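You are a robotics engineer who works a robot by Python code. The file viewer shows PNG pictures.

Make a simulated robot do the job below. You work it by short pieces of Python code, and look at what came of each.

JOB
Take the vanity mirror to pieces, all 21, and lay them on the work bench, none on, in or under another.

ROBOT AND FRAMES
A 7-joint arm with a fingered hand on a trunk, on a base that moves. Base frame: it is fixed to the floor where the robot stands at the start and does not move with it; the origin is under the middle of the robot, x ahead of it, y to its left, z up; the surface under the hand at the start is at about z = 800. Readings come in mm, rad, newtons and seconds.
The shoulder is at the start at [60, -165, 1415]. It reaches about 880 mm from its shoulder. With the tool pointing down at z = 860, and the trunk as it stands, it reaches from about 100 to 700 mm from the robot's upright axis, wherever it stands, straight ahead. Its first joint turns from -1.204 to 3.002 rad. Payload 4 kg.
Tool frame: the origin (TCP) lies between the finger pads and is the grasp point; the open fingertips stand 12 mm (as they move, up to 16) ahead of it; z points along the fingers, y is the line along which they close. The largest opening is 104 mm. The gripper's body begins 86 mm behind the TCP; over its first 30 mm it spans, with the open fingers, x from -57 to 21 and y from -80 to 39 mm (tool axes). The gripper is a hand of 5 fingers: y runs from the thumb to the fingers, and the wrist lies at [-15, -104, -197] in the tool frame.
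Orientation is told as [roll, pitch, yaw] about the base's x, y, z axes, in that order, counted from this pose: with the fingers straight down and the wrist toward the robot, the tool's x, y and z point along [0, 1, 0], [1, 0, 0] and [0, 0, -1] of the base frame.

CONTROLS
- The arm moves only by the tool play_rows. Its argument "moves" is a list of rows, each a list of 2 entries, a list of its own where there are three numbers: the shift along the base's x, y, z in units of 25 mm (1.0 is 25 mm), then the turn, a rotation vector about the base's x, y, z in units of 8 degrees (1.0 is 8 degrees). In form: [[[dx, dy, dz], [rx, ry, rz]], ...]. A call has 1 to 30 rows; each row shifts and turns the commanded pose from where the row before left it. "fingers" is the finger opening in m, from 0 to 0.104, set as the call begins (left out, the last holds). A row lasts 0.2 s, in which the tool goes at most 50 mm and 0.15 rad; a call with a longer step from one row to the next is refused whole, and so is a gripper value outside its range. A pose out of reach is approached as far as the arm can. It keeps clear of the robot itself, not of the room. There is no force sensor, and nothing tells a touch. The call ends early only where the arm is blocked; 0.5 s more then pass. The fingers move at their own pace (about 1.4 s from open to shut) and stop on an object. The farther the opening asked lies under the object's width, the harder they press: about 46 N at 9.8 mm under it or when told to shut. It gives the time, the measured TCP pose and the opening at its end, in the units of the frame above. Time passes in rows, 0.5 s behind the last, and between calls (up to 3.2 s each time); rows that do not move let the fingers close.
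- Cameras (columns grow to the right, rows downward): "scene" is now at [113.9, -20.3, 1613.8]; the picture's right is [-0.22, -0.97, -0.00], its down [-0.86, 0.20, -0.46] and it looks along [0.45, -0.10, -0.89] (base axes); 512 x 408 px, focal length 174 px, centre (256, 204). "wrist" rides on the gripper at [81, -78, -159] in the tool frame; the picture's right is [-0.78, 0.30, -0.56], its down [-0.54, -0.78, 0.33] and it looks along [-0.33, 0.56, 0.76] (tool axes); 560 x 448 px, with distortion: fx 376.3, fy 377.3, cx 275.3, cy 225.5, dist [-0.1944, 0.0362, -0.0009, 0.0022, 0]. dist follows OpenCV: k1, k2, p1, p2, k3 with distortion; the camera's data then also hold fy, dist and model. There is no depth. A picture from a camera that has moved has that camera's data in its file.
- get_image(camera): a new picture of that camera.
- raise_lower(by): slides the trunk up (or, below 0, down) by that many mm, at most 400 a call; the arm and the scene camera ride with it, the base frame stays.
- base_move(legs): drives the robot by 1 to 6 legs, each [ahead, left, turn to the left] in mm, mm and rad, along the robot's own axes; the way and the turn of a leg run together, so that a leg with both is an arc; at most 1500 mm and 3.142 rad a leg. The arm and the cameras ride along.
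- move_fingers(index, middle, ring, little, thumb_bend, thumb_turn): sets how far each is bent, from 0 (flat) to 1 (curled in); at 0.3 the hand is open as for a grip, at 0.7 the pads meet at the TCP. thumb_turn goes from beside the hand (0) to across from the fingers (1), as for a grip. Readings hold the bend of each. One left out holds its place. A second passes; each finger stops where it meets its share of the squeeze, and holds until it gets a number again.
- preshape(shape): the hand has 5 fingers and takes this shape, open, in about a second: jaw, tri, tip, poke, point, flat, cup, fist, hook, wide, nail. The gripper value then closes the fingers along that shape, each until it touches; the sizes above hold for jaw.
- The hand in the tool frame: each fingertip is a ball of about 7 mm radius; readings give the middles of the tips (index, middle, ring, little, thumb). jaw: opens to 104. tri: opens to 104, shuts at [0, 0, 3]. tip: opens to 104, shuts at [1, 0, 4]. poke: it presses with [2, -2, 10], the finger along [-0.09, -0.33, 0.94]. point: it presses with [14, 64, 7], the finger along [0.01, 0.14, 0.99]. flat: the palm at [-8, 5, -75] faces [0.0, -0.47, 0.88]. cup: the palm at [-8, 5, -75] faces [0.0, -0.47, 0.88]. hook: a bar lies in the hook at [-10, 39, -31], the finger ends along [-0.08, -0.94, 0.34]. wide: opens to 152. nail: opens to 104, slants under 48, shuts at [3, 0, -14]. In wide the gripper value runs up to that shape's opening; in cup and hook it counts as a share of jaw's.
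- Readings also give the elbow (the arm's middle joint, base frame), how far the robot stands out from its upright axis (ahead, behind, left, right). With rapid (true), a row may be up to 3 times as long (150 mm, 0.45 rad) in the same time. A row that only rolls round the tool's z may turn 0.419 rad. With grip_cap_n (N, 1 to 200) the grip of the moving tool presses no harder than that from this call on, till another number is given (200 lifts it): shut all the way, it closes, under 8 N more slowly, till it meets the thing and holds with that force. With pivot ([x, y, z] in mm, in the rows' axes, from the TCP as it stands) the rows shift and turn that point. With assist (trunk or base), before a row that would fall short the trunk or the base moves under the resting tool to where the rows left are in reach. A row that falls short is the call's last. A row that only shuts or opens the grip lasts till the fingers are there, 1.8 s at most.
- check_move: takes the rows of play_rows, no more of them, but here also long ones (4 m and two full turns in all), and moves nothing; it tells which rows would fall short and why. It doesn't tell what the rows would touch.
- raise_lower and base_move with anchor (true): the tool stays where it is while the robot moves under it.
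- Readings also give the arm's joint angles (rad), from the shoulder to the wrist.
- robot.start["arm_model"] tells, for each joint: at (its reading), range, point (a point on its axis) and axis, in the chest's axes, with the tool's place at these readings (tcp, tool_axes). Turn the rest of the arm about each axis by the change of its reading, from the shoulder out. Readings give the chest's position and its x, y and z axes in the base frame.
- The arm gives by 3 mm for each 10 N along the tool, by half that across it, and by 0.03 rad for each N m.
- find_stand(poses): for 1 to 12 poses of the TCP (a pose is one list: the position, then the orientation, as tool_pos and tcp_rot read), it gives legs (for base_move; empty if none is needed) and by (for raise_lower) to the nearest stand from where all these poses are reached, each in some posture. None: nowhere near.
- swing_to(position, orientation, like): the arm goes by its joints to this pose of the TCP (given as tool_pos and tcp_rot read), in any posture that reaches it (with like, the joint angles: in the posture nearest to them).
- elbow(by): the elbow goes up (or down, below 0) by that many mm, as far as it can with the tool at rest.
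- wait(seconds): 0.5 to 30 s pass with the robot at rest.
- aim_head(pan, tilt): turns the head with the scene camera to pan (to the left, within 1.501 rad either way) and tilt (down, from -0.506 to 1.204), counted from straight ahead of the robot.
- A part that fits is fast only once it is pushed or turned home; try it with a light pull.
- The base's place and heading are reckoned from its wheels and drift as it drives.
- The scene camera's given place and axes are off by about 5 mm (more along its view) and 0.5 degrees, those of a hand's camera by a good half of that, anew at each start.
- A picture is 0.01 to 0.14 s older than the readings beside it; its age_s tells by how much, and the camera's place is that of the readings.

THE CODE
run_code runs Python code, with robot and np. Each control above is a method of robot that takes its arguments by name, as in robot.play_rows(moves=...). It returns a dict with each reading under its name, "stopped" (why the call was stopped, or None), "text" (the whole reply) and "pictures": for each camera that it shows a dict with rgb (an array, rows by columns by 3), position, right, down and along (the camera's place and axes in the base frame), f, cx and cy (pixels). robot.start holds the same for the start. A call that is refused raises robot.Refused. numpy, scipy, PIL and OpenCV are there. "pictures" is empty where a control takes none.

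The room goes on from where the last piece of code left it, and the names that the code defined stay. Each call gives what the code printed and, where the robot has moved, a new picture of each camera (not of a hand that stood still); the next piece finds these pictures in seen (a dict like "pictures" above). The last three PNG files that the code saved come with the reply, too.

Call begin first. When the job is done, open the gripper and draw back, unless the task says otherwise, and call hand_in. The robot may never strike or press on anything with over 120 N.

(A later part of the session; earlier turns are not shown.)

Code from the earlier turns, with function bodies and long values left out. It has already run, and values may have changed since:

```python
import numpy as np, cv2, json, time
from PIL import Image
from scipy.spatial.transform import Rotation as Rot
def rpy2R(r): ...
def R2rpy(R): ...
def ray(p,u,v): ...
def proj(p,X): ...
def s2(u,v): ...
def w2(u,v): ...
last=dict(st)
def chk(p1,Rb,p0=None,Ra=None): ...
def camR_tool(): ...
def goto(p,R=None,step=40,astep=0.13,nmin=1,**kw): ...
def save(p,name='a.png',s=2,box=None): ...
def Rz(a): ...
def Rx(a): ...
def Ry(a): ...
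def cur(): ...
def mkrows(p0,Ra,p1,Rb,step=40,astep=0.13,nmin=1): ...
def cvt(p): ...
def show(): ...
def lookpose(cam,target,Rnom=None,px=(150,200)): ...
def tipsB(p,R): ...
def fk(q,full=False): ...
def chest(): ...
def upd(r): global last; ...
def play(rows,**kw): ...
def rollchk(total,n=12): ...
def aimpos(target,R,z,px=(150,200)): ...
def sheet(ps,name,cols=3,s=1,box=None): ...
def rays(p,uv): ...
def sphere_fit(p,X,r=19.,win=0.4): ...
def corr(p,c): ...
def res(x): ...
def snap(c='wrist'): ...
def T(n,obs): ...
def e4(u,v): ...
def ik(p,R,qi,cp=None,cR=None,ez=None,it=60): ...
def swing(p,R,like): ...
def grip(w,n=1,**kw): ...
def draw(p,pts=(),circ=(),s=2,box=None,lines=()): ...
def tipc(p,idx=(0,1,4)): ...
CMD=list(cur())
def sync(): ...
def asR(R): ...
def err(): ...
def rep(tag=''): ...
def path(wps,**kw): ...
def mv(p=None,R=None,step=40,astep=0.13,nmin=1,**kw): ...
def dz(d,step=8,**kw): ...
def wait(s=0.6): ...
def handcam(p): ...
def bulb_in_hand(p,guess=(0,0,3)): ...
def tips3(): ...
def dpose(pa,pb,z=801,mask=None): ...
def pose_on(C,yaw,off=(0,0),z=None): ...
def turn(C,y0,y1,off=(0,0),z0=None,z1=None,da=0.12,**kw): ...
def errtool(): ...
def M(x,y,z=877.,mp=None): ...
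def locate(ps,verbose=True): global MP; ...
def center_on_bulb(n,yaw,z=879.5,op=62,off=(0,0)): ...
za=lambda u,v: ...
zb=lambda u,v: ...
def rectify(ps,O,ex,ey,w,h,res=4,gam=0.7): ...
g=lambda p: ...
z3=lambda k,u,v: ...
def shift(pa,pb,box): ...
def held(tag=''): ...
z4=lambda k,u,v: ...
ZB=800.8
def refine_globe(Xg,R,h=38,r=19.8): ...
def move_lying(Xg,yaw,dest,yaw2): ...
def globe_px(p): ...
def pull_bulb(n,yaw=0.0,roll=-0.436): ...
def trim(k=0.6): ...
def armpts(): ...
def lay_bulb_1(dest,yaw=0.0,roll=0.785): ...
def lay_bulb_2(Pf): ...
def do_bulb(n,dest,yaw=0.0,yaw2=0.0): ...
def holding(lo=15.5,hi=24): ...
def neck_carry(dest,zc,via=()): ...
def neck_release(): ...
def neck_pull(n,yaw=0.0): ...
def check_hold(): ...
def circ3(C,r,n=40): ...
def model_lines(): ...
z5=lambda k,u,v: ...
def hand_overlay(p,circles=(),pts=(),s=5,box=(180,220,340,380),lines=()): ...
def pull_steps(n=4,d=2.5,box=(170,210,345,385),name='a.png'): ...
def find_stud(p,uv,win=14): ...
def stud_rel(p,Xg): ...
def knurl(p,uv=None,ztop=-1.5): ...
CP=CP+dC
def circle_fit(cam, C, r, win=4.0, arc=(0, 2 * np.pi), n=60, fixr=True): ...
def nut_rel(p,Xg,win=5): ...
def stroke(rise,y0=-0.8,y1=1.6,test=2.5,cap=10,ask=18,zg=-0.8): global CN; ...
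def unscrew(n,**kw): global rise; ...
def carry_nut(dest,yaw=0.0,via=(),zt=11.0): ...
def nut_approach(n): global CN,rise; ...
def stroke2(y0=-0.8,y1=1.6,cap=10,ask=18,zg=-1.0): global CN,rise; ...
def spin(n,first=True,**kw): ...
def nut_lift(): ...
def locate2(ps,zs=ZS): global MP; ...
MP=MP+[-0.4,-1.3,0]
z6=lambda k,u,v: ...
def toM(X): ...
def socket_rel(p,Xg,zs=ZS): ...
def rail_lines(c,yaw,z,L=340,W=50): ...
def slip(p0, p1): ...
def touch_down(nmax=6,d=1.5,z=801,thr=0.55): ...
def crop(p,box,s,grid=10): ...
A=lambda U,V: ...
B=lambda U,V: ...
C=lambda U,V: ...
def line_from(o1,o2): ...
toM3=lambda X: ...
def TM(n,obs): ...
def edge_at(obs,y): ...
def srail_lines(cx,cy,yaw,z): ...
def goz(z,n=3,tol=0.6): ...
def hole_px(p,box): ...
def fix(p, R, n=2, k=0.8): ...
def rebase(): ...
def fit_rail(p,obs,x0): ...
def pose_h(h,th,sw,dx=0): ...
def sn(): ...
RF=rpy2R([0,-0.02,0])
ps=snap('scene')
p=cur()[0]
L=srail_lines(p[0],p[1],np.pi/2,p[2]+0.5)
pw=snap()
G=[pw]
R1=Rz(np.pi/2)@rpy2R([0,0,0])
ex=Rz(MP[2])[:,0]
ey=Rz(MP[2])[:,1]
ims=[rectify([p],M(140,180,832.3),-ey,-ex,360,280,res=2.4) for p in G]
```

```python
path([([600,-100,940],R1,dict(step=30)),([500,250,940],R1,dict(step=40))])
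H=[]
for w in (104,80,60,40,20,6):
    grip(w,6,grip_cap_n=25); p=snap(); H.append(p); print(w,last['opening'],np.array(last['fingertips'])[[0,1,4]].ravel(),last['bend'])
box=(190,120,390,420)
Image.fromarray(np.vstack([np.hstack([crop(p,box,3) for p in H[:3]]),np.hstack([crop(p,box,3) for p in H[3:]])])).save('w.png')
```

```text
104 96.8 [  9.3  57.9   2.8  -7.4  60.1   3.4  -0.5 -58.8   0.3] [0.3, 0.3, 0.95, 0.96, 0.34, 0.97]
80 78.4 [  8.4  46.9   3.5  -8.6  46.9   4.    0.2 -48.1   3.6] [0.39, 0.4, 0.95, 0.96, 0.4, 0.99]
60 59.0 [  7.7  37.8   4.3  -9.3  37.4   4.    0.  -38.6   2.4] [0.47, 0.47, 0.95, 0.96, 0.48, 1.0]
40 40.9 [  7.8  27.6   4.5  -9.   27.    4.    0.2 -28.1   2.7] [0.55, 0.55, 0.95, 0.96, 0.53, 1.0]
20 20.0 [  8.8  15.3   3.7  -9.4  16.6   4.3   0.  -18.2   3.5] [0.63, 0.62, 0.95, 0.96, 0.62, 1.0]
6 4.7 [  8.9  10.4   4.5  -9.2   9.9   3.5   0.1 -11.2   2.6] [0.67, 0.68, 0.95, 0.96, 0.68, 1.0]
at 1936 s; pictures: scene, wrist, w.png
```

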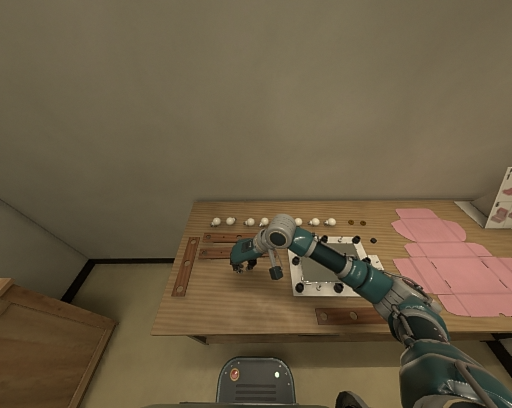

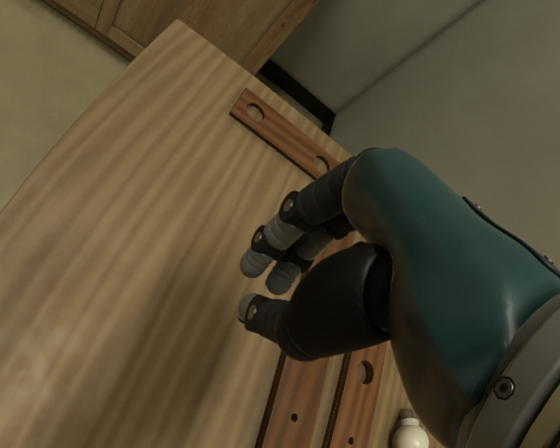

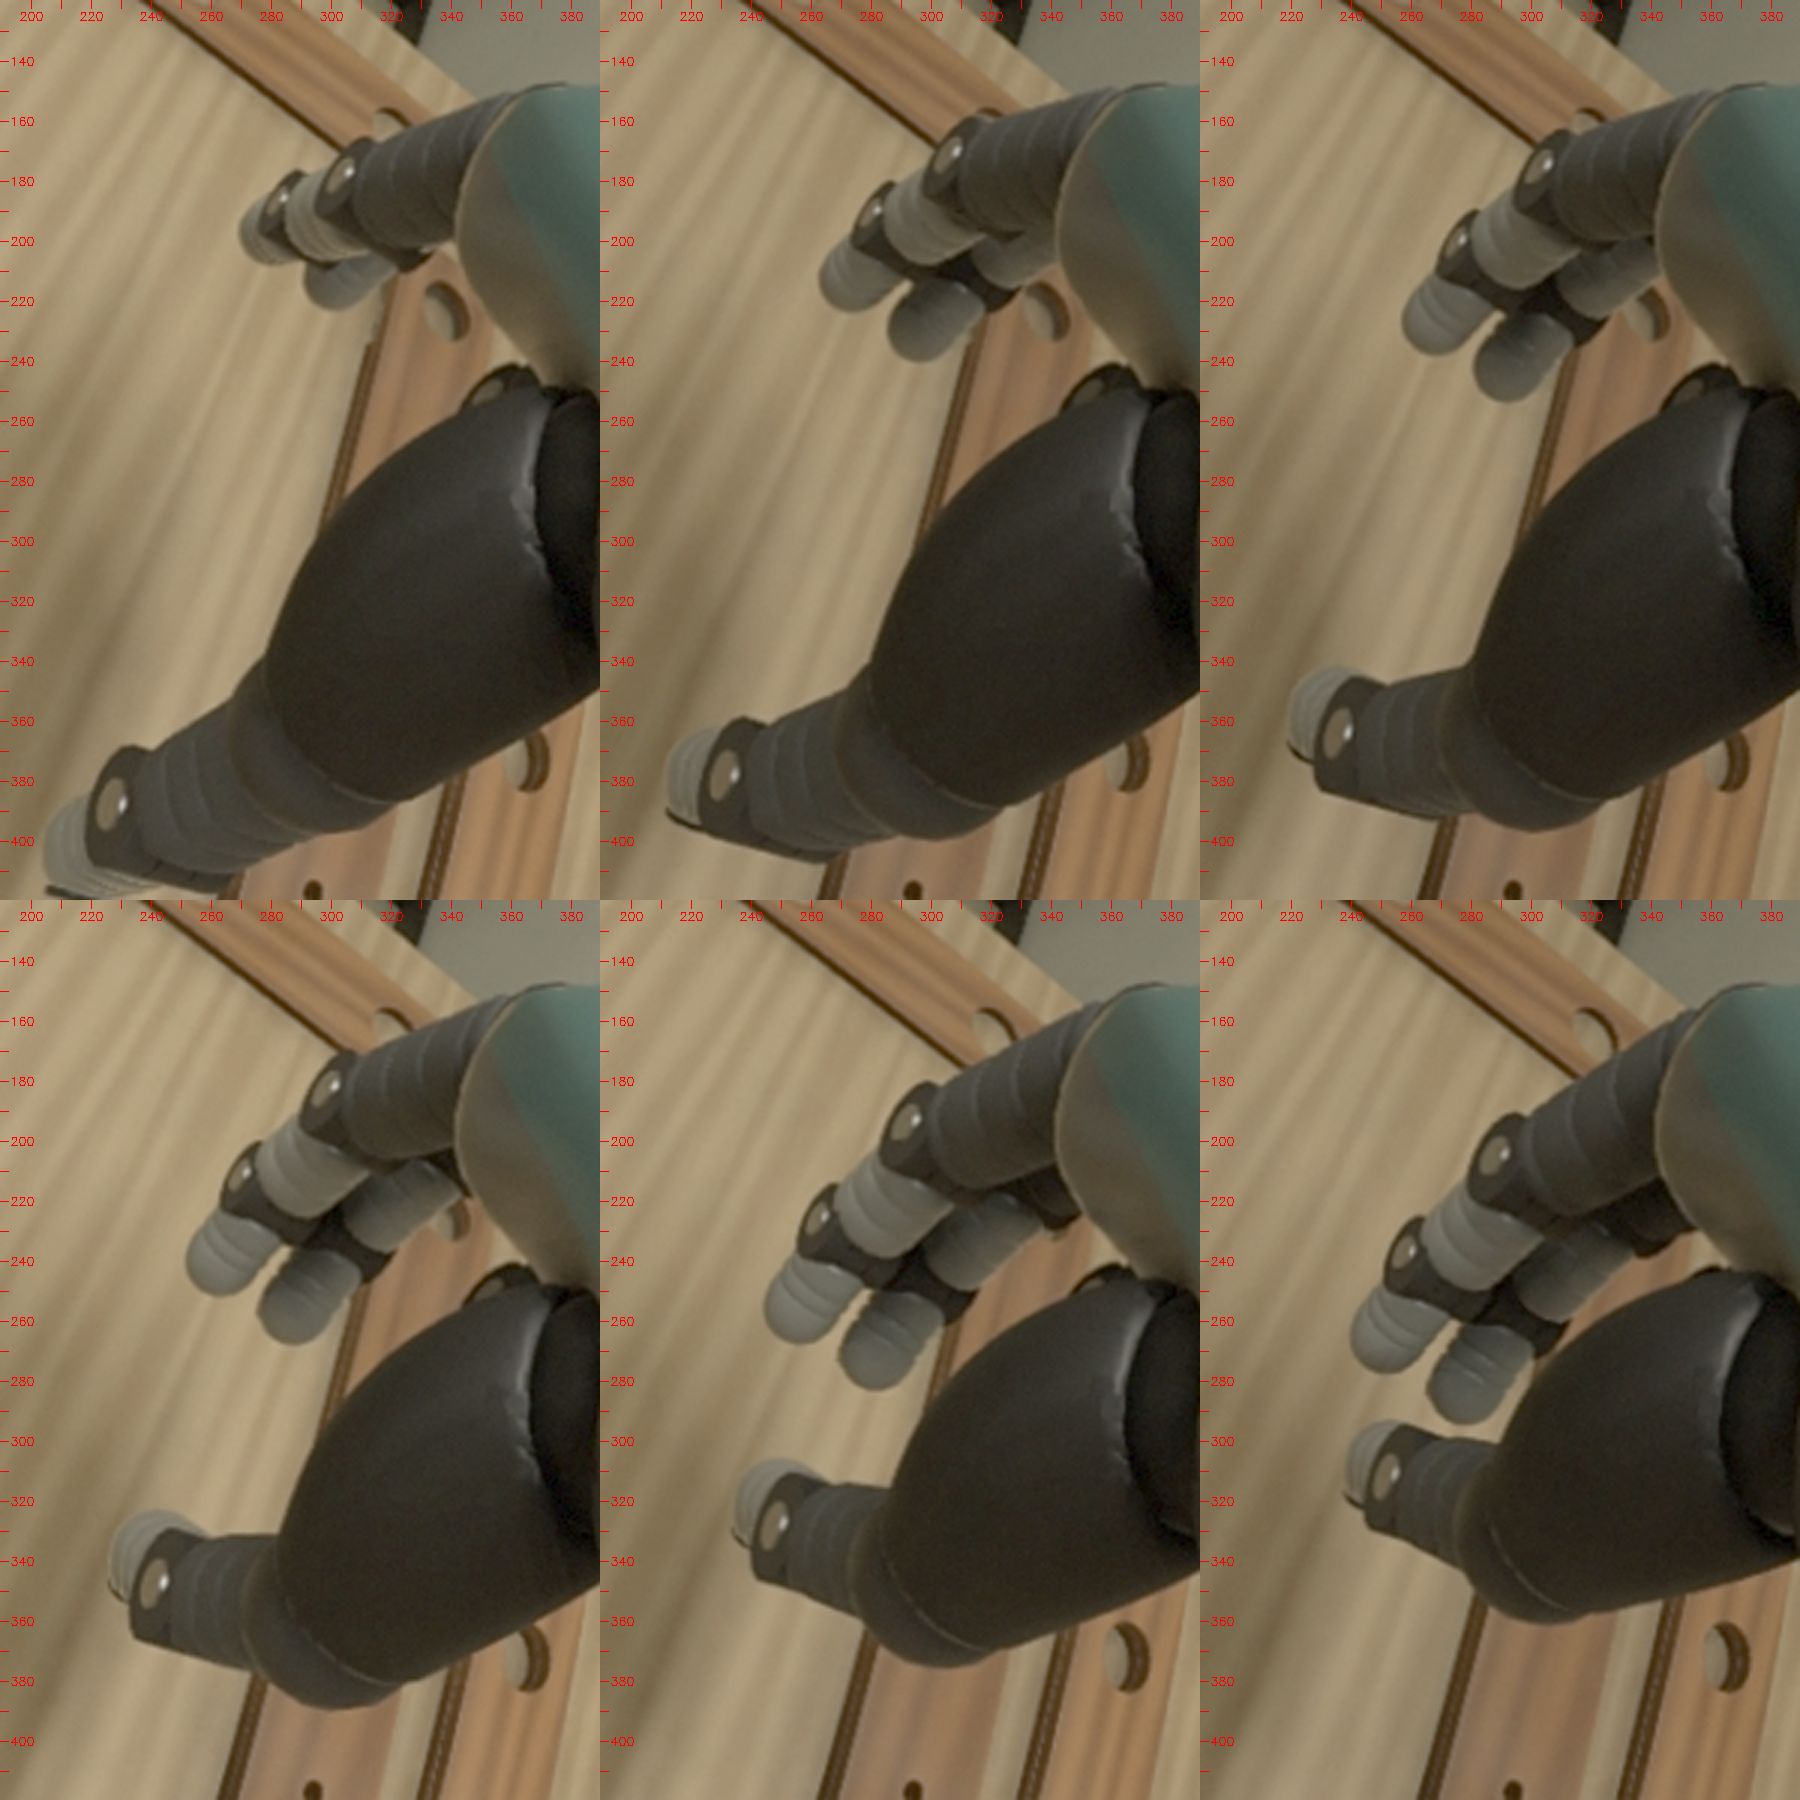

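```python
hc=handcam(H[0])
def onx(U,V,x):
    d=ray(hc,190+(U+.5)/3-.5,120+(V+.5)/3-.5); return (CP+d*(x-CP[0])/d[0]).round(1)
data={104:((278,203),(340,178),(112,803)),80:((269,215),(348,158),(124,778)),60:((255,246),(339,170),(136,738)),40:((239,278),(327,192),(153,685)),20:((217,322),(307,224),(173,627)),6:((205,356),(295,258),(186,578))}
for (w,(d,pp,t)),p in zip(data.items(),H):
    tip=p['tips'][0]; D=onx(*d,16); P=onx(*pp,17); Tt=onx(*t,9)
    v=tip[1:]-D[1:]; v2=D[1:]-P[1:]
    print(w,'tip',tip[1:],'DIP',D[1:],'PIP',P[1:],'len',np.hypot(*v).round(1),np.hypot(*v2).round(1),'slant',np.degrees(np.arctan2(-v[0],v[1])).round(),np.degrees(np.arctan2(-v2[0],v2[1])).round(),'thumb',p['tips'][4][1:],Tt[1:])
print(proj(hc,[p['tips'][0] for p in H]).round(1))
```

```text
104 tip [57.9  2.8] DIP [ 53.1 -12.3] PIP [ 45.3 -35.2] len 15.8 24.2 slant -18.0 -19.0 thumb [-58.8   0.3] [-54.9 -17.5]
80 tip [46.9  3.5] DIP [ 51.1 -10.4] PIP [ 49.8 -35.5] len 14.5 25.1 slant 17.0 -3.0 thumb [-48.1   3.6] [-51.3 -18.4]
60 tip [37.8  4.3] DIP [43.9 -9.6] PIP [ 48.  -33.9] len 15.2 24.6 slant 24.0 10.0 thumb [-38.6   2.4] [-45.4 -17.7]
40 tip [27.6  4.5] DIP [37.  -8.2] PIP [ 43.7 -32.4] len 15.8 25.1 slant 37.0 15.0 thumb [-28.1   2.7] [-37.4 -17. ]
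20 tip [15.3  3.7] DIP [27.8 -6.3] PIP [ 38.1 -29.3] len 16.0 25.2 slant 51.0 24.0 thumb [-18.2   3.5] [-28.3 -16.7]
6 tip [10.4  4.5] DIP [20.1 -6.9] PIP [ 30.6 -29.5] len 15.0 24.9 slant 40.0 25.0 thumb [-11.2   2.6] [-20.  -15.2]
[[278.7 198.1]
 [273.7 213.5]
 [269.1 226.9]
 [263.2 241.4]
 [255.4 258.5]
 [251.5 266.4]]
at 1936 s; pictures: none, as the robot has not moved
```

```python
YM=MP[2]
def Rh(phi,yaw=None): return Rz(np.pi/2+(YM if yaw is None else yaw))@rpy2R([0,phi,0])
def tipoff(w): return np.array([0,w/2+7.5,4.0])
def poseF(F,phi,w,yaw=None):
    R=Rh(phi,yaw); return np.array(F,float)-R@tipoff(w),R
def arcF(al,x=35.5,depth=14,y0=-127.0,z0=820.5):
    r=252-depth; return M(x,y0+r*np.cos(al)+7*np.sin(al),z0+r*np.sin(al)-7*np.cos(al))
def arcB(al,x,y0,depth=16):
    r=252-depth; return np.array([x,y0+r*np.cos(al)+7*np.sin(al),ZB+r*np.sin(al)-7*np.cos(al)])
W=[poseF(M(35.5,135,829),0.28,60),poseF(M(35.5,125,830),1.15,60),poseF(arcF(0.4),1.15,60)]
W+=[poseF(arcF(a),np.pi/2-a,8) for a in (0.6,0.9,1.2,1.5)]
W+=[poseF(arcF(np.pi/2,x=0)+[0,0,50],0,4),poseF(arcB(np.pi/2,470,105)+[0,0,70],0,4,0)]
W+=[poseF(arcB(a,470,105),min(np.pi/2-a,1.2),4,0) for a in (np.pi/2,1.2,0.8,0.4,0.08)]
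cp,cR=chest(); print(cp.round(),last['joint angles'])
def seq(W,dcp,ezs=None):
    q=np.array(last['joint angles']); out=[]; pp,RR=cur()
    for p,R in W:
        n=8
        for k in range(1,n+1):
            Rk=Rot.from_rotvec(Rot.from_matrix(R@RR.T).as_rotvec()*k/n).as_matrix()@RR
            q,e=ik(pp+(p-pp)*k/n,Rk,q,cp+dcp,cR)
        pp,RR=p,R
        pts=fk(q,True)[2]; print(p.round(),q.round(2),round(e,4),'elbow',(cp+dcp+cR@pts[3]).round())
for d in ([0,0,0],[0,50,0],[0,60,60]):
    print(d); seq(W,np.array(d,float))
```

```text
[ 114.  207. 1297.] [0.66, 0.578, -0.991, 2.005, 1.175, -1.248, -0.473]
[0, 0, 0]
[619.  -3. 843.] [ 0.72  0.78 -0.95  1.43  1.35 -1.27 -1.13] 0.0 elbow [ 346. -183. 1114.]
[619.  10. 866.] [ 0.94  0.45 -1.36  1.36  0.73 -1.78 -0.65] 0.0 elbow [ 429.  -85. 1115.]
[618. -20. 943.] [ 1.02  0.57 -1.3   1.54  0.81 -1.91 -0.68] 0.0 elbow [ 427. -124. 1147.]
[618. -33. 961.] [ 1.02  0.69 -1.19  1.62  0.94 -1.84 -0.74] 0.0 elbow [ 409. -156. 1159.]
[ 617.  -83. 1013.] [ 1.01  0.91 -0.98  1.67  1.23 -1.74 -0.92] 0.0 elbow [ 365. -213. 1189.]
[ 615. -146. 1048.] [ 0.98  1.08 -0.81  1.51  1.55 -1.68 -1.21] 0.0 elbow [ 323. -247. 1212.]
[ 614. -217. 1062.] [ 0.98  1.11 -0.71  1.14  1.79 -1.76 -1.55] 0.0 elbow [ 315. -253. 1219.]
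[ 578. -232. 1112.] [ 0.97  1.22 -0.65  1.2   1.93 -1.84 -1.53] 0.0 elbow [ 285. -270. 1238.]
[ 470.  103. 1111.] [ 0.89  1.09 -0.74  2.27  1.79 -1.35 -0.52] 0.0 elbow [ 311. -250. 1202.]
[ 470.  103. 1041.] [ 0.73  1.11 -0.81  2.25  1.65 -1.23 -0.63] 0.0 elbow [ 292. -252. 1183.]
[ 470.  190. 1025.] [ 1.    0.61 -1.12  2.19  1.28 -1.64 -0.15] 0.0 elbow [ 420. -134. 1147.]
[470. 270. 975.] [ 1.08  0.14 -1.42  1.82  1.12 -1.88  0.02] 0.0 elbow [ 473.   16. 1140.]
[470. 325. 897.] [ 1.03 -0.26 -1.68  1.18  1.03 -1.94 -0.06] 0.0 elbow [ 448.  153. 1128.]
[470. 341. 823.] [ 0.91 -0.41 -1.78  0.83  0.96 -1.78 -0.18] 0.0 elbow [ 412.  197. 1107.]
[0, 50, 0]
[619.  -3. 843.] [ 0.7   0.84 -0.92  1.37  1.41 -1.28 -1.25] 0.0 elbow [ 334. -148. 1123.]
[619.  10. 866.] [ 0.91  0.55 -1.32  1.39  0.71 -1.74 -0.72] 0.0 elbow [ 412.  -68. 1118.]
[618. -20. 943.] [ 1.    0.68 -1.26  1.56  0.79 -1.87 -0.76] 0.0 elbow [ 407. -104. 1152.]
[618. -33. 961.] [ 0.99  0.79 -1.15  1.62  0.93 -1.8  -0.83] 0.0 elbow [ 387. -133. 1165.]
[ 617.  -83. 1013.] [ 1.    0.99 -0.96  1.62  1.25 -1.71 -1.05] 0.0 elbow [ 345. -180. 1198.]
[ 615. -146. 1048.] [ 0.99  1.12 -0.81  1.4   1.56 -1.69 -1.35] 0.0 elbow [ 315. -203. 1220.]
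[ 614. -217. 1062.] [ 1.06  1.08 -0.74  0.92  1.74 -1.84 -1.72] 0.0 elbow [ 328. -199. 1227.]
[ 578. -232. 1112.] [ 1.07  1.18 -0.69  0.98  1.84 -1.94 -1.68] 0.0 elbow [ 302. -214. 1244.]
[ 470.  103. 1111.] [ 0.82  1.25 -0.68  2.23  1.91 -1.33 -0.71] 0.0 elbow [ 267. -223. 1228.]
[ 470.  103. 1041.] [ 0.67  1.26 -0.76  2.21  1.79 -1.19 -0.81] 0.0 elbow [ 255. -224. 1215.]
[ 470.  190. 1025.] [ 0.94  0.76 -1.04  2.24  1.32 -1.62 -0.25] 0.0 elbow [ 386. -127. 1154.]
[470. 270. 975.] [ 1.04  0.28 -1.37  1.94  1.1  -1.9  -0.02] 0.0 elbow [ 460.   18. 1132.]
[470. 325. 897.] [ 1.   -0.1  -1.64  1.38  0.98 -1.99 -0.05] 0.0 elbow [ 455.  150. 1113.]
[470. 341. 823.] [ 0.91 -0.22 -1.73  1.09  0.91 -1.84 -0.13] 0.0 elbow [ 429.  188. 1092.]
[0, 60, 60]
[619.  -3. 843.] [ 0.66  0.77 -0.95  1.2   1.41 -1.18 -1.38] 0.0 elbow [ 337. -121. 1164.]
[619.  10. 866.] [ 0.85  0.5  -1.35  1.23  0.67 -1.59 -0.75] 0.0 elbow [ 406.  -42. 1158.]
[618. -20. 943.] [ 0.93  0.65 -1.3   1.45  0.73 -1.73 -0.77] 0.0 elbow [ 400.  -86. 1192.]
[618. -33. 961.] [ 0.92  0.77 -1.2   1.53  0.88 -1.66 -0.85] 0.0 elbow [ 381. -118. 1207.]
[ 617.  -83. 1013.] [ 0.92  0.99 -1.02  1.55  1.21 -1.57 -1.08] 0.0 elbow [ 338. -169. 1244.]
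[ 615. -146. 1048.] [ 0.92  1.11 -0.87  1.34  1.55 -1.56 -1.43] 0.0 elbow [ 310. -192. 1267.]
[ 614. -217. 1062.] [ 1.01  1.05 -0.8   0.82  1.75 -1.75 -1.84] 0.0 elbow [ 332. -182. 1272.]
[ 578. -232. 1112.] [ 0.99  1.17 -0.74  0.91  1.86 -1.85 -1.81] 0.0 elbow [ 300. -202. 1290.]
[ 470.  103. 1111.] [ 0.69  1.3  -0.76  2.2   1.84 -1.2  -0.84] 0.0 elbow [ 249. -218. 1285.]
[ 470.  103. 1041.] [ 0.57  1.26 -0.84  2.14  1.72 -1.08 -0.93] 0.0 elbow [ 245. -213. 1265.]
[ 470.  190. 1025.] [ 0.81  0.8  -1.08  2.2   1.19 -1.52 -0.35] 0.0 elbow [ 359. -125. 1191.]
[470. 270. 975.] [ 0.9   0.31 -1.38  1.88  0.93 -1.84 -0.12] 0.0 elbow [ 432.   18. 1155.]
[470. 325. 897.] [ 0.87 -0.1  -1.62  1.26  0.82 -1.92 -0.14] 0.0 elbow [ 428.  158. 1138.]
[470. 341. 823.] [ 0.78 -0.25 -1.7   0.89  0.75 -1.73 -0.23] 0.0 elbow [ 399.  208. 1123.]
at 1936 s; pictures: none, as the robot has not moved
```

```python
grip(60,3)
upd(robot.raise_lower(by=60)); upd(robot.base_move(legs=[[0,55,0]])); sync(); print(last['stopped'],last['robot x, y, heading'],chest()[0].round())
mv([619,0,930],Rh(0.28),step=30); rep()
def chkpath(W,step=110,astep=0.45):
    rows=[]; p0,Ra=cur(); idx=[]
    for p,R in W:
        rows+=mkrows(p0,Ra,p,R,step=step,astep=astep); p0,Ra=p,R; idx.append(len(rows))
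    print(idx); return robot.check_move(moves=rows)['text']
print(chkpath(W)[:800])
```

```text
None [193.8, 215.6, -0.339] [ 114.  262. 1355.]
 p [621.    1.1 928.8] rpy [0.    0.275 1.552] err [ 2.   1.1 -1.2] [ 0.005 -0.     0.003] op 61.1 q [ 0.73  0.86 -0.9   1.42  1.42 -1.33 -1.21] ez 1191.0
[1, 3, 4, 5, 6, 7, 8, 9, 13, 14, 15, 16, 17, 18]
every row is in reach
fingertips at the last pose, as now bent (base frame): [[549.0, 175.0, 788.0], [566.0, 169.0, 788.0], [594.0, 202.0, 850.0], [608.0, 203.0, 854.0], [549.0, 148.0, 858.0]]
at 1943 s; pictures: scene, wrist
```

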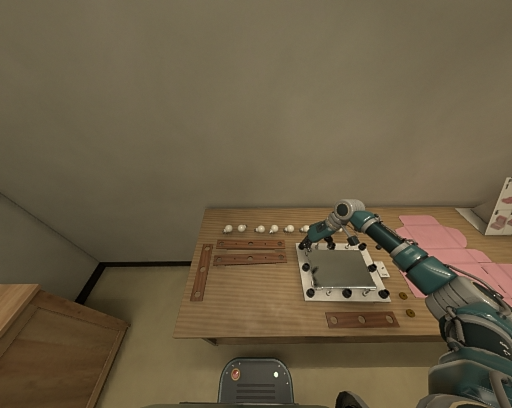

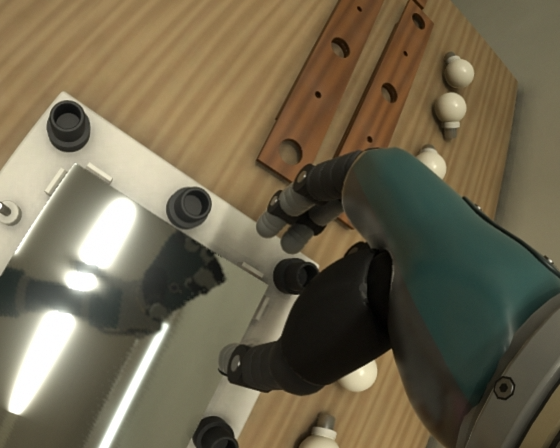

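```python
sync(); pw=snap(); Xs=[]
for a,b in [(-105,145),(0,145),(105,145)]:
    X,cc,s_=socket_rel(pw,M(a,b,0),851); print(X.round(1),M(a,b,0).round(1),round(s_,2)); Xs.append(X)
def glass_lines(z=832.3):
    L=[[M(a*86-1,b*126,z) for a,b in [(-1,-1),(-1,1),(1,1),(1,-1),(-1,-1)]]]
    th=np.linspace(0,2*np.pi,24)
    for a in (-105,0,105): L.append([M(a+11.7*np.cos(t),145+11.7*np.sin(t),851) for t in th])
    return L
Image.fromarray(draw(dict(pw,rgb=g(pw)),lines=glass_lines(),s=4,box=(0,70,360,360))).save('a.png')
mv(*poseF(M(35.5,142,862),0.28,60),step=10); rep()
pw2=snap(); X,cc,s_=socket_rel(pw2,M(0,145,0),851); print(X.round(1),s_)
Image.fromarray(draw(dict(pw2,rgb=g(pw2)),lines=glass_lines(),s=4,box=(0,70,360,360))).save('b.png')
```

```text
[474.9  50.1 849.6] [479.1  45.2   0. ] 0.25
[580.   41.8 851.3] [584.   42.9   0. ] 0.19
[687.6  46.4 849.4] [689.   40.6   0. ] 0.21
 p [618.5   3.5 877.1] rpy [0.003 0.282 1.546] err [-0.2 -0.8  0.9] [-0.002  0.003 -0.004] op 61.1 q [ 0.68  0.81 -0.92  1.32  1.38 -1.25 -1.27] ez 1170.0
[580.   42.5 851.1] 0.27794412583116174
at 1946 s; pictures: scene, wrist, a.png, b.png
```

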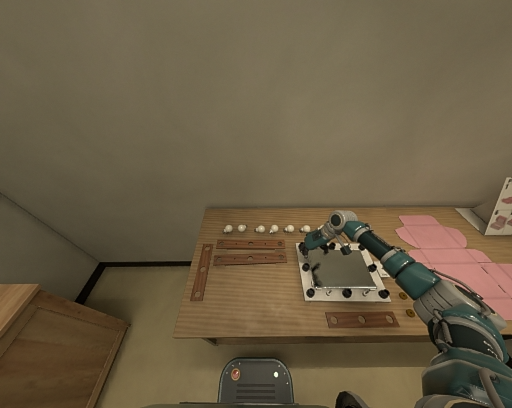

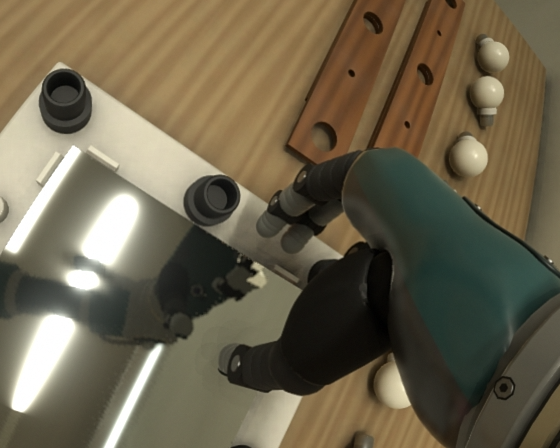

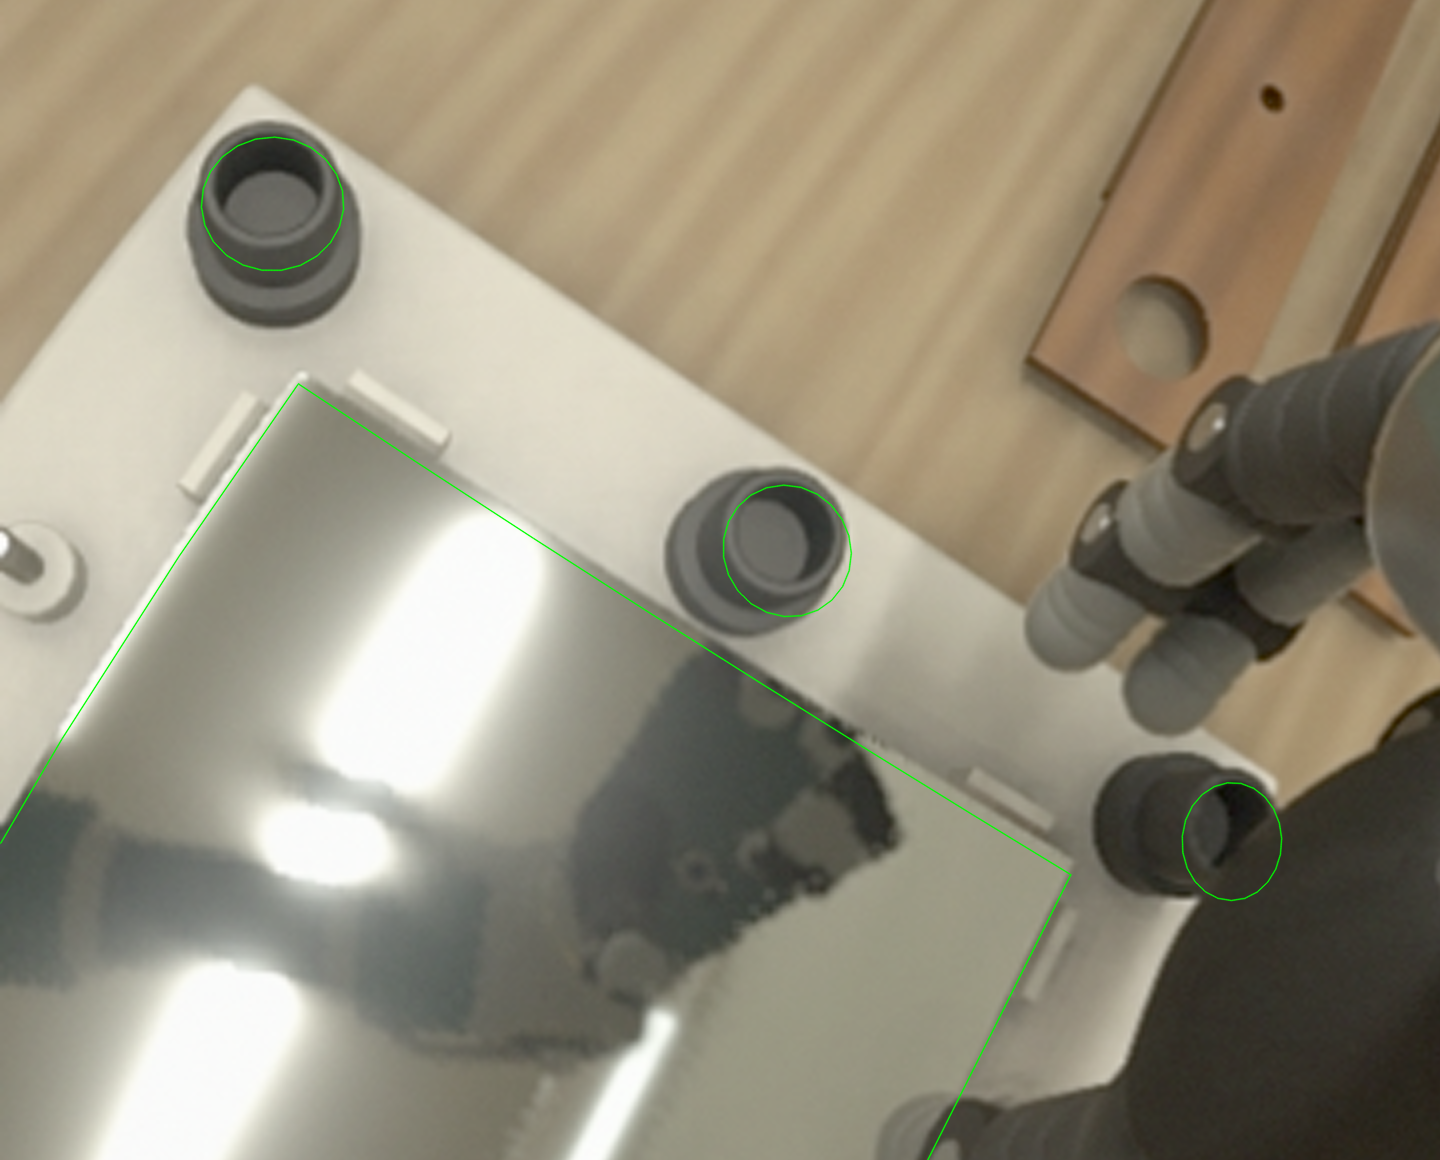

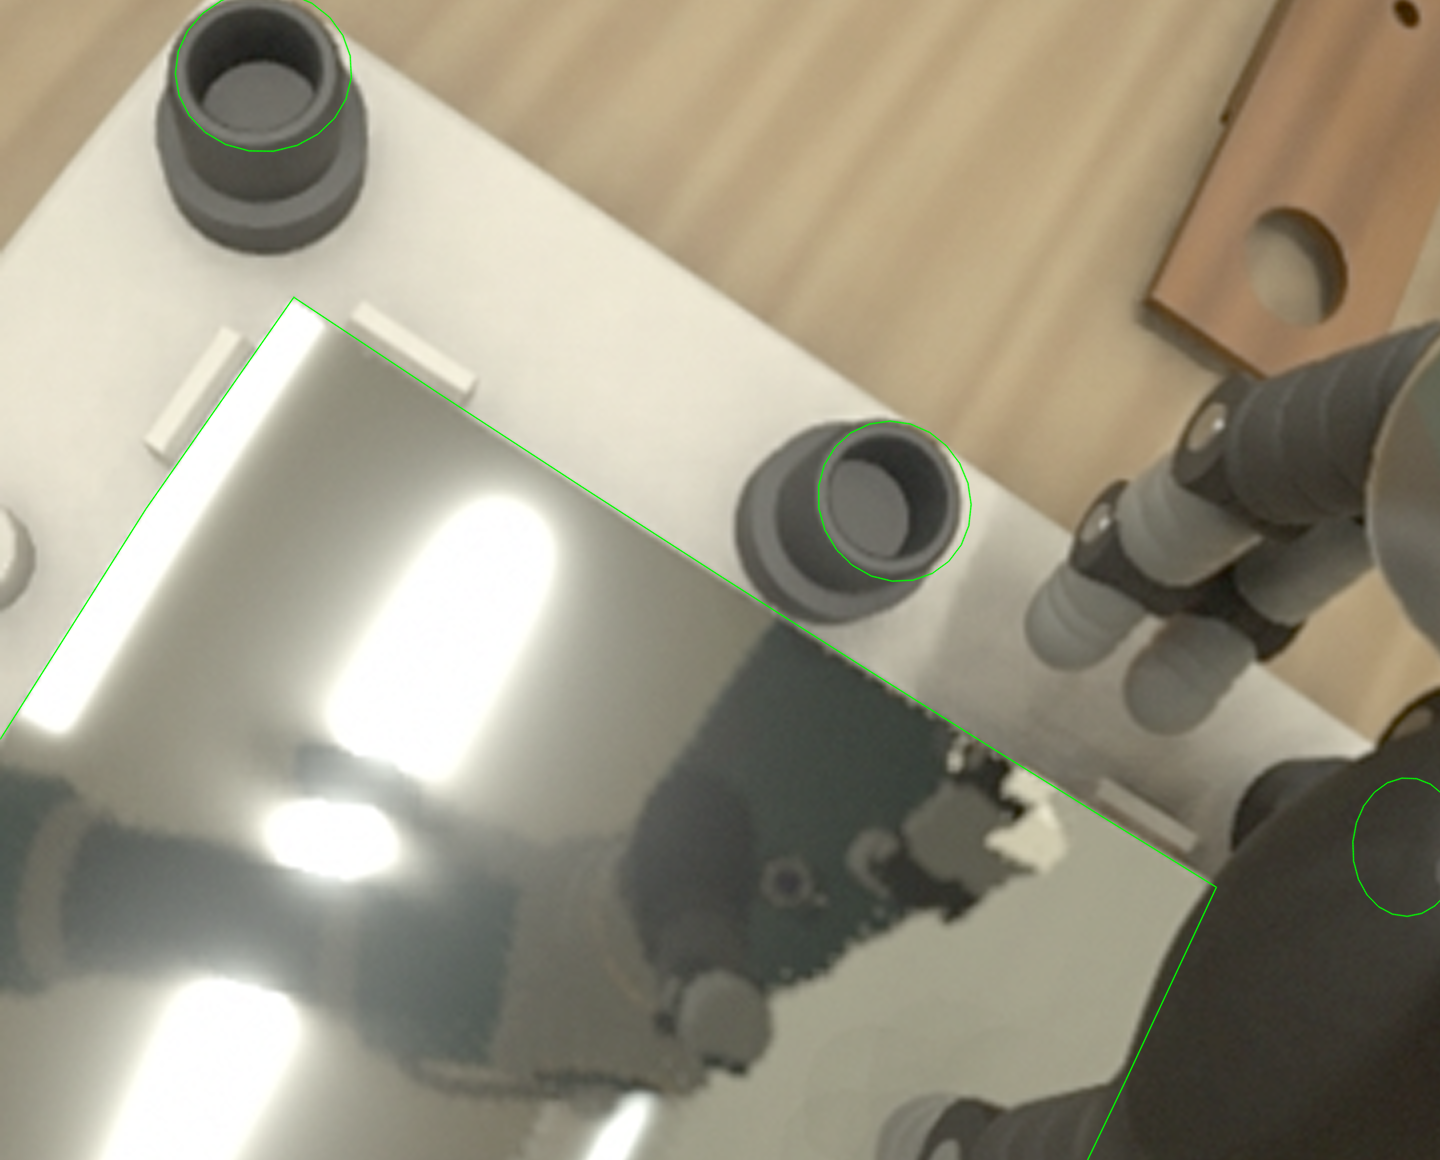

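```python
def Fnow():
    p,R=cur(); t=np.array(last['fingertips']); F=p+R@t[:2].mean(0); return toM3(F).round(1)
mv(*poseF(M(34.5,141,833),0.28,60),step=6); rep(); print(Fnow())
pa=snap()
for i in range(6):
    dz(-1.2); pb=snap(); e=dpose(pa,pb,z=815); print(CMD[0][2].round(1),Fnow(),e); pa=pb
    if i>0 and e[0][2]>-0.4: break
Image.fromarray(draw(dict(pb,rgb=g(pb)),lines=glass_lines(),s=6,box=(170,150,380,400))).save('b.png')
```

```text
p [616.1   1.  847.9] rpy [0.003 0.282 1.546] err [-1.6 -2.2  0.7] [-0.002  0.003 -0.004] op 61.1 q [ 0.65  0.77 -0.92  1.25  1.37 -1.2  -1.32] ez 1162.2
[ 33.  137.9 833.9]
846.0 [ 33.2 137.8 833.4] (array([ 0.18, -0.06, -0.42]), array([-0.6, -1.4, -0. ]))
844.8 [ 31.9 137.9 830.7] (array([ 0.02,  0.01, -1.75]), array([-1. , -0.5,  0.3]))
843.6 [ 32.7 137.6 831.2] (array([ 0.02, -0.  , -0.78]), array([-0.2, -0.2, -0. ]))
842.4 [ 33.9 138.2 829.2] (array([ 0.01, -0.09, -0.72]), array([-0.9, -0.7, -0.1]))
841.2 [ 33.7 138.2 829. ] (array([ 0.01, -0.05, -0.74]), array([-0.7, -0.8, -0. ]))
840.0 [ 32.4 138.  826.2] (array([ 0.08, -0.06, -1.76]), array([-1. , -0.9, -0.2]))
at 1950 s; pictures: scene, wrist, b.png
```

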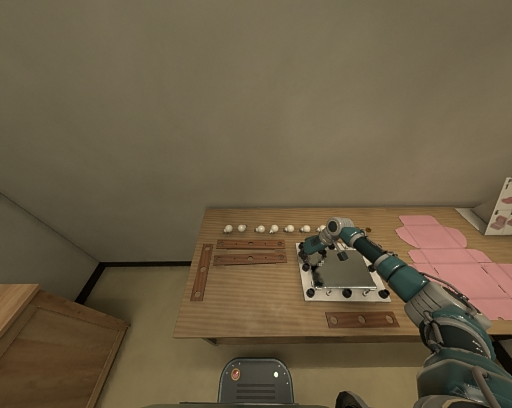

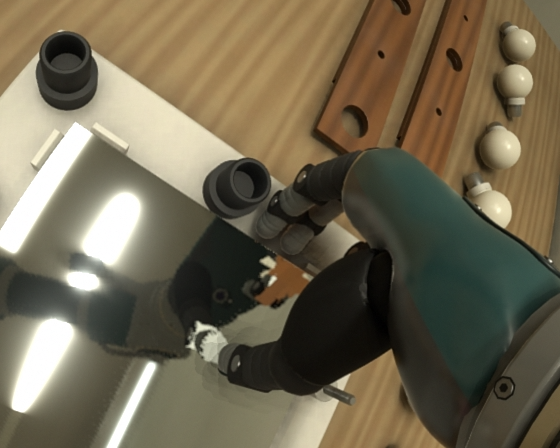

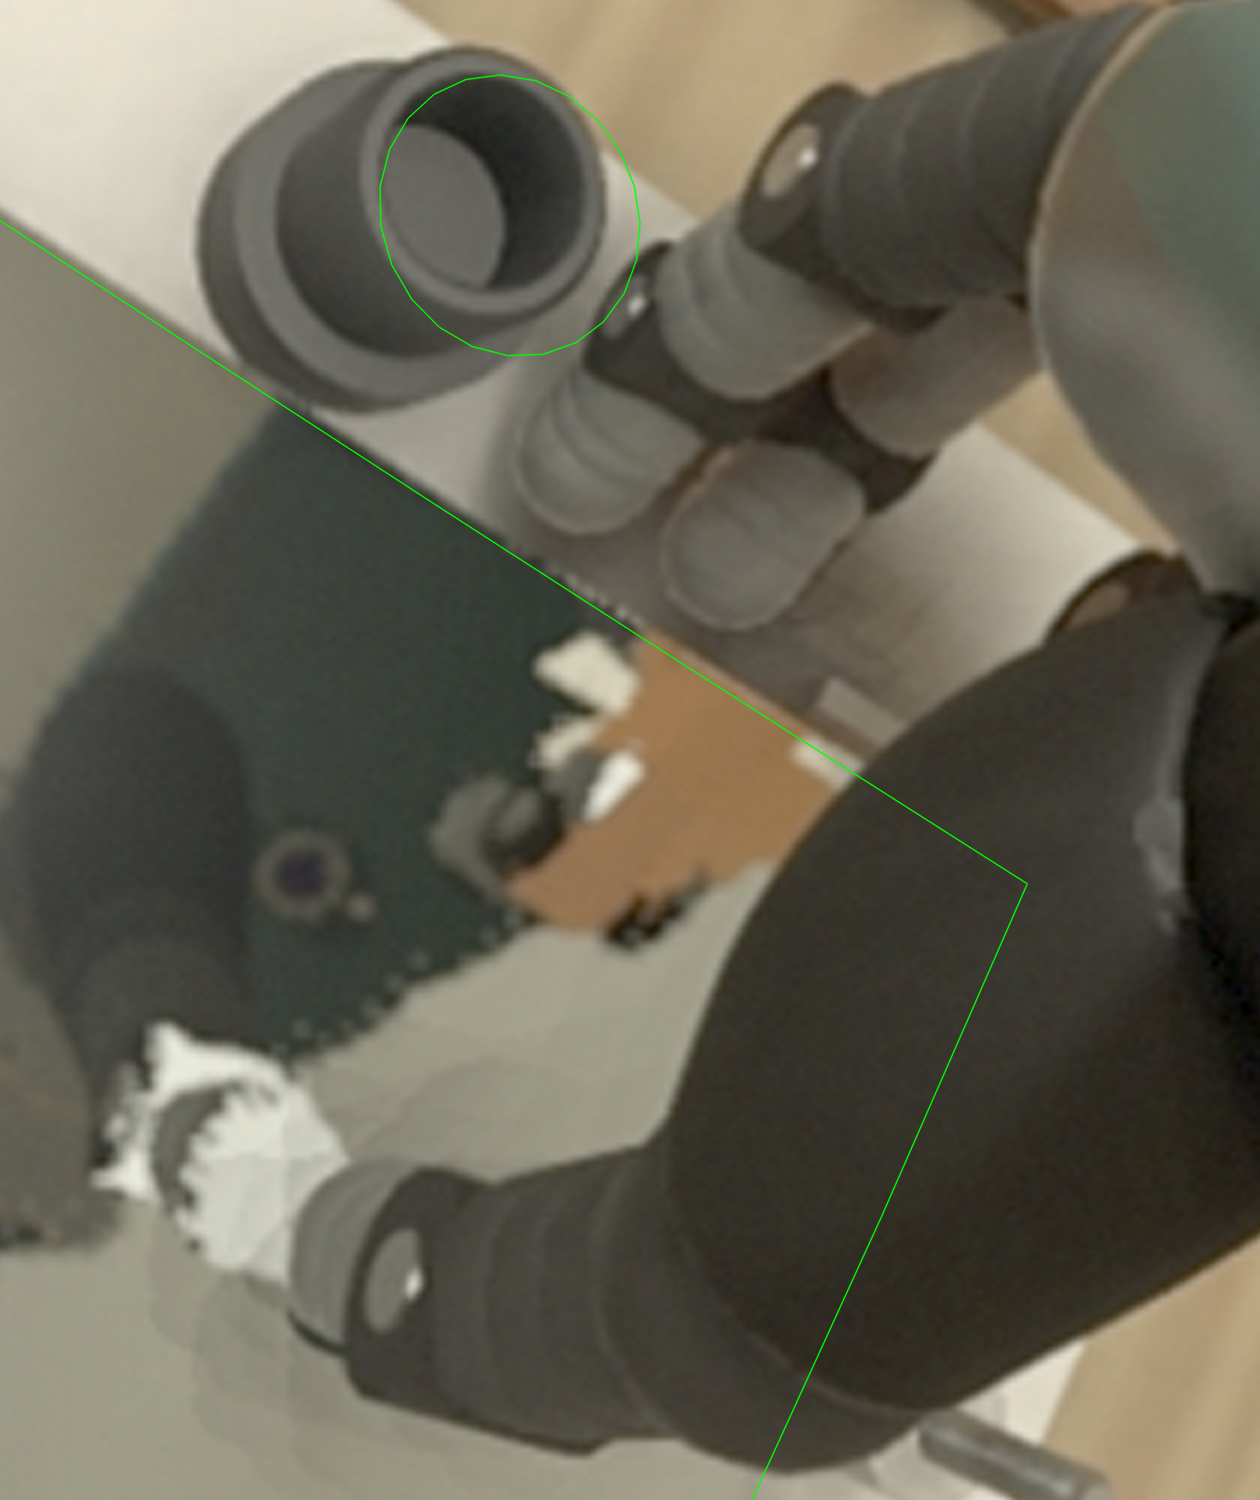

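```python
pa=snap()
for i in range(4):
    dz(-1.2); pb=snap(); e=dpose(pa,pb,z=815); print(CMD[0][2].round(1),Fnow(),e); pa=pb
    if e[0][2]>-0.35: break
Image.fromarray(draw(dict(pb,rgb=g(pb)),lines=glass_lines(),s=6,box=(170,150,380,400))).save('b.png')
```

```text
838.8 [ 32.3 138.1 826. ] (array([ 0.01,  0.12, -0.08]), array([-0.2, -0.2,  0.4]))
at 1950 s; pictures: scene, wrist, b.png
```

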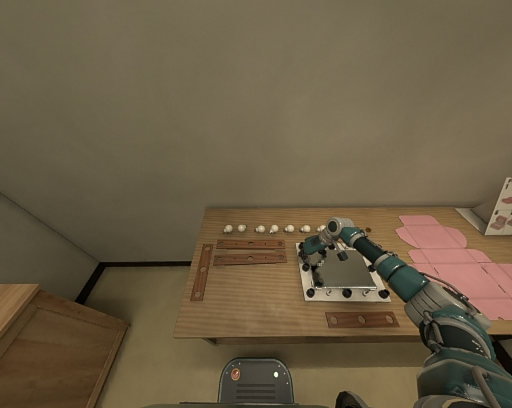

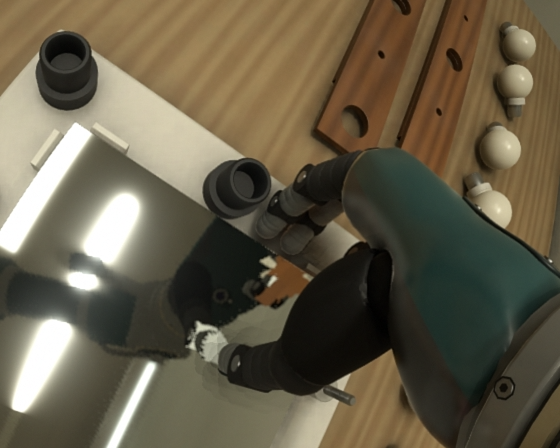

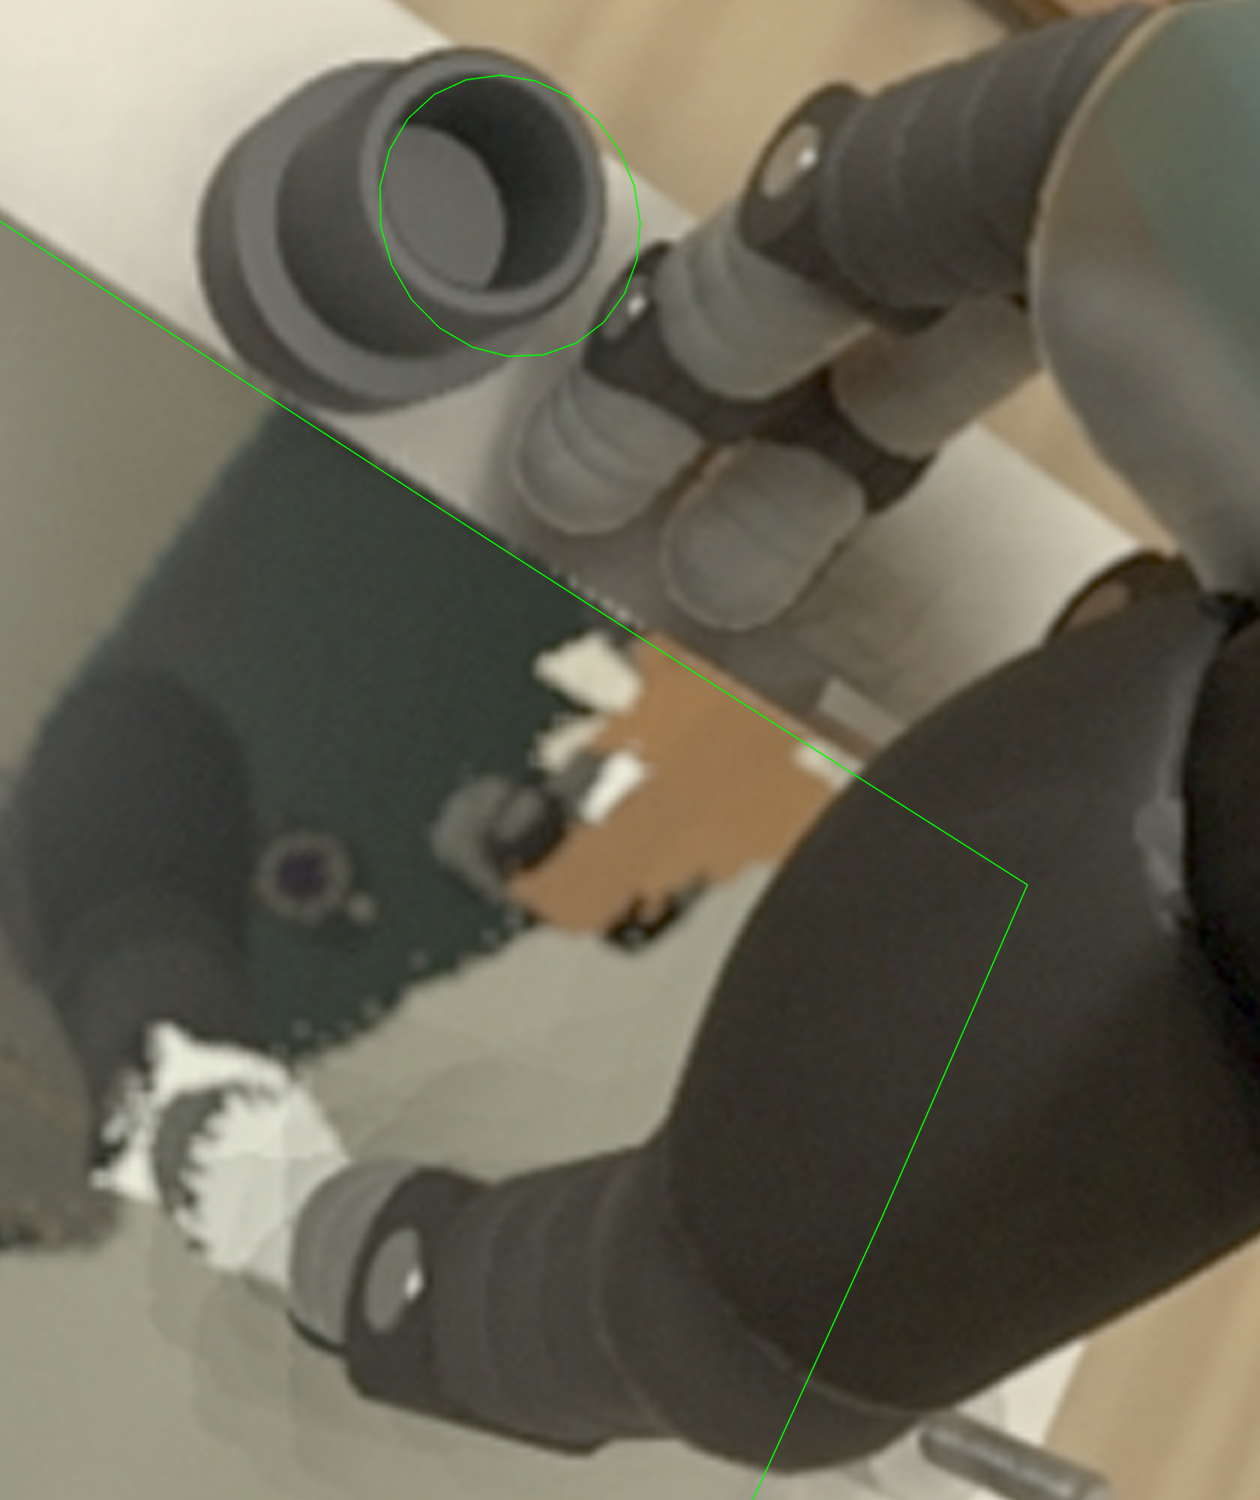

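```python
def goF(x,y,z,phi,w=60,**kw):
    return mv(*poseF(M(x,y,z),phi,w),**kw)
ims=[]
def sn(): 
    ims.append(snap()); print(Fnow(),np.round(R2rpy(cur()[1]),3),last['opening'],np.array(last['fingertips'])[:2,1:].ravel())
goF(35.5,141,826.8,0.28); goF(35.5,135.5,826.8,0.28,step=2); sn()
goF(35.5,133.5,826.8,0.28); sn()
goF(35.5,132,827.3,0.4,astep=0.04); sn()
goF(35.5,130.5,828,0.55,astep=0.04); sn()
sheet([dict(i,rgb=g(i)) for i in ims],'w.png',2,2.4,(0,30,375,330))
```

```text
[ 35.  131.7 827.2] [0.003 0.282 1.546] 61.0 [36.9  4.  36.4  4. ]
[ 35.3 132.1 826.7] [0.003 0.28  1.546] 61.7 [37.5  4.2 38.   3.9]
[ 35.8 130.1 827.9] [0.003 0.404 1.545] 63.0 [38.3  3.9 38.   3.9]
[ 33.7 129.4 830.2] [-0.001  0.545  1.544] 61.3 [36.9  3.1 37.2  2.3]
at 1955 s; pictures: scene, wrist, w.png
```

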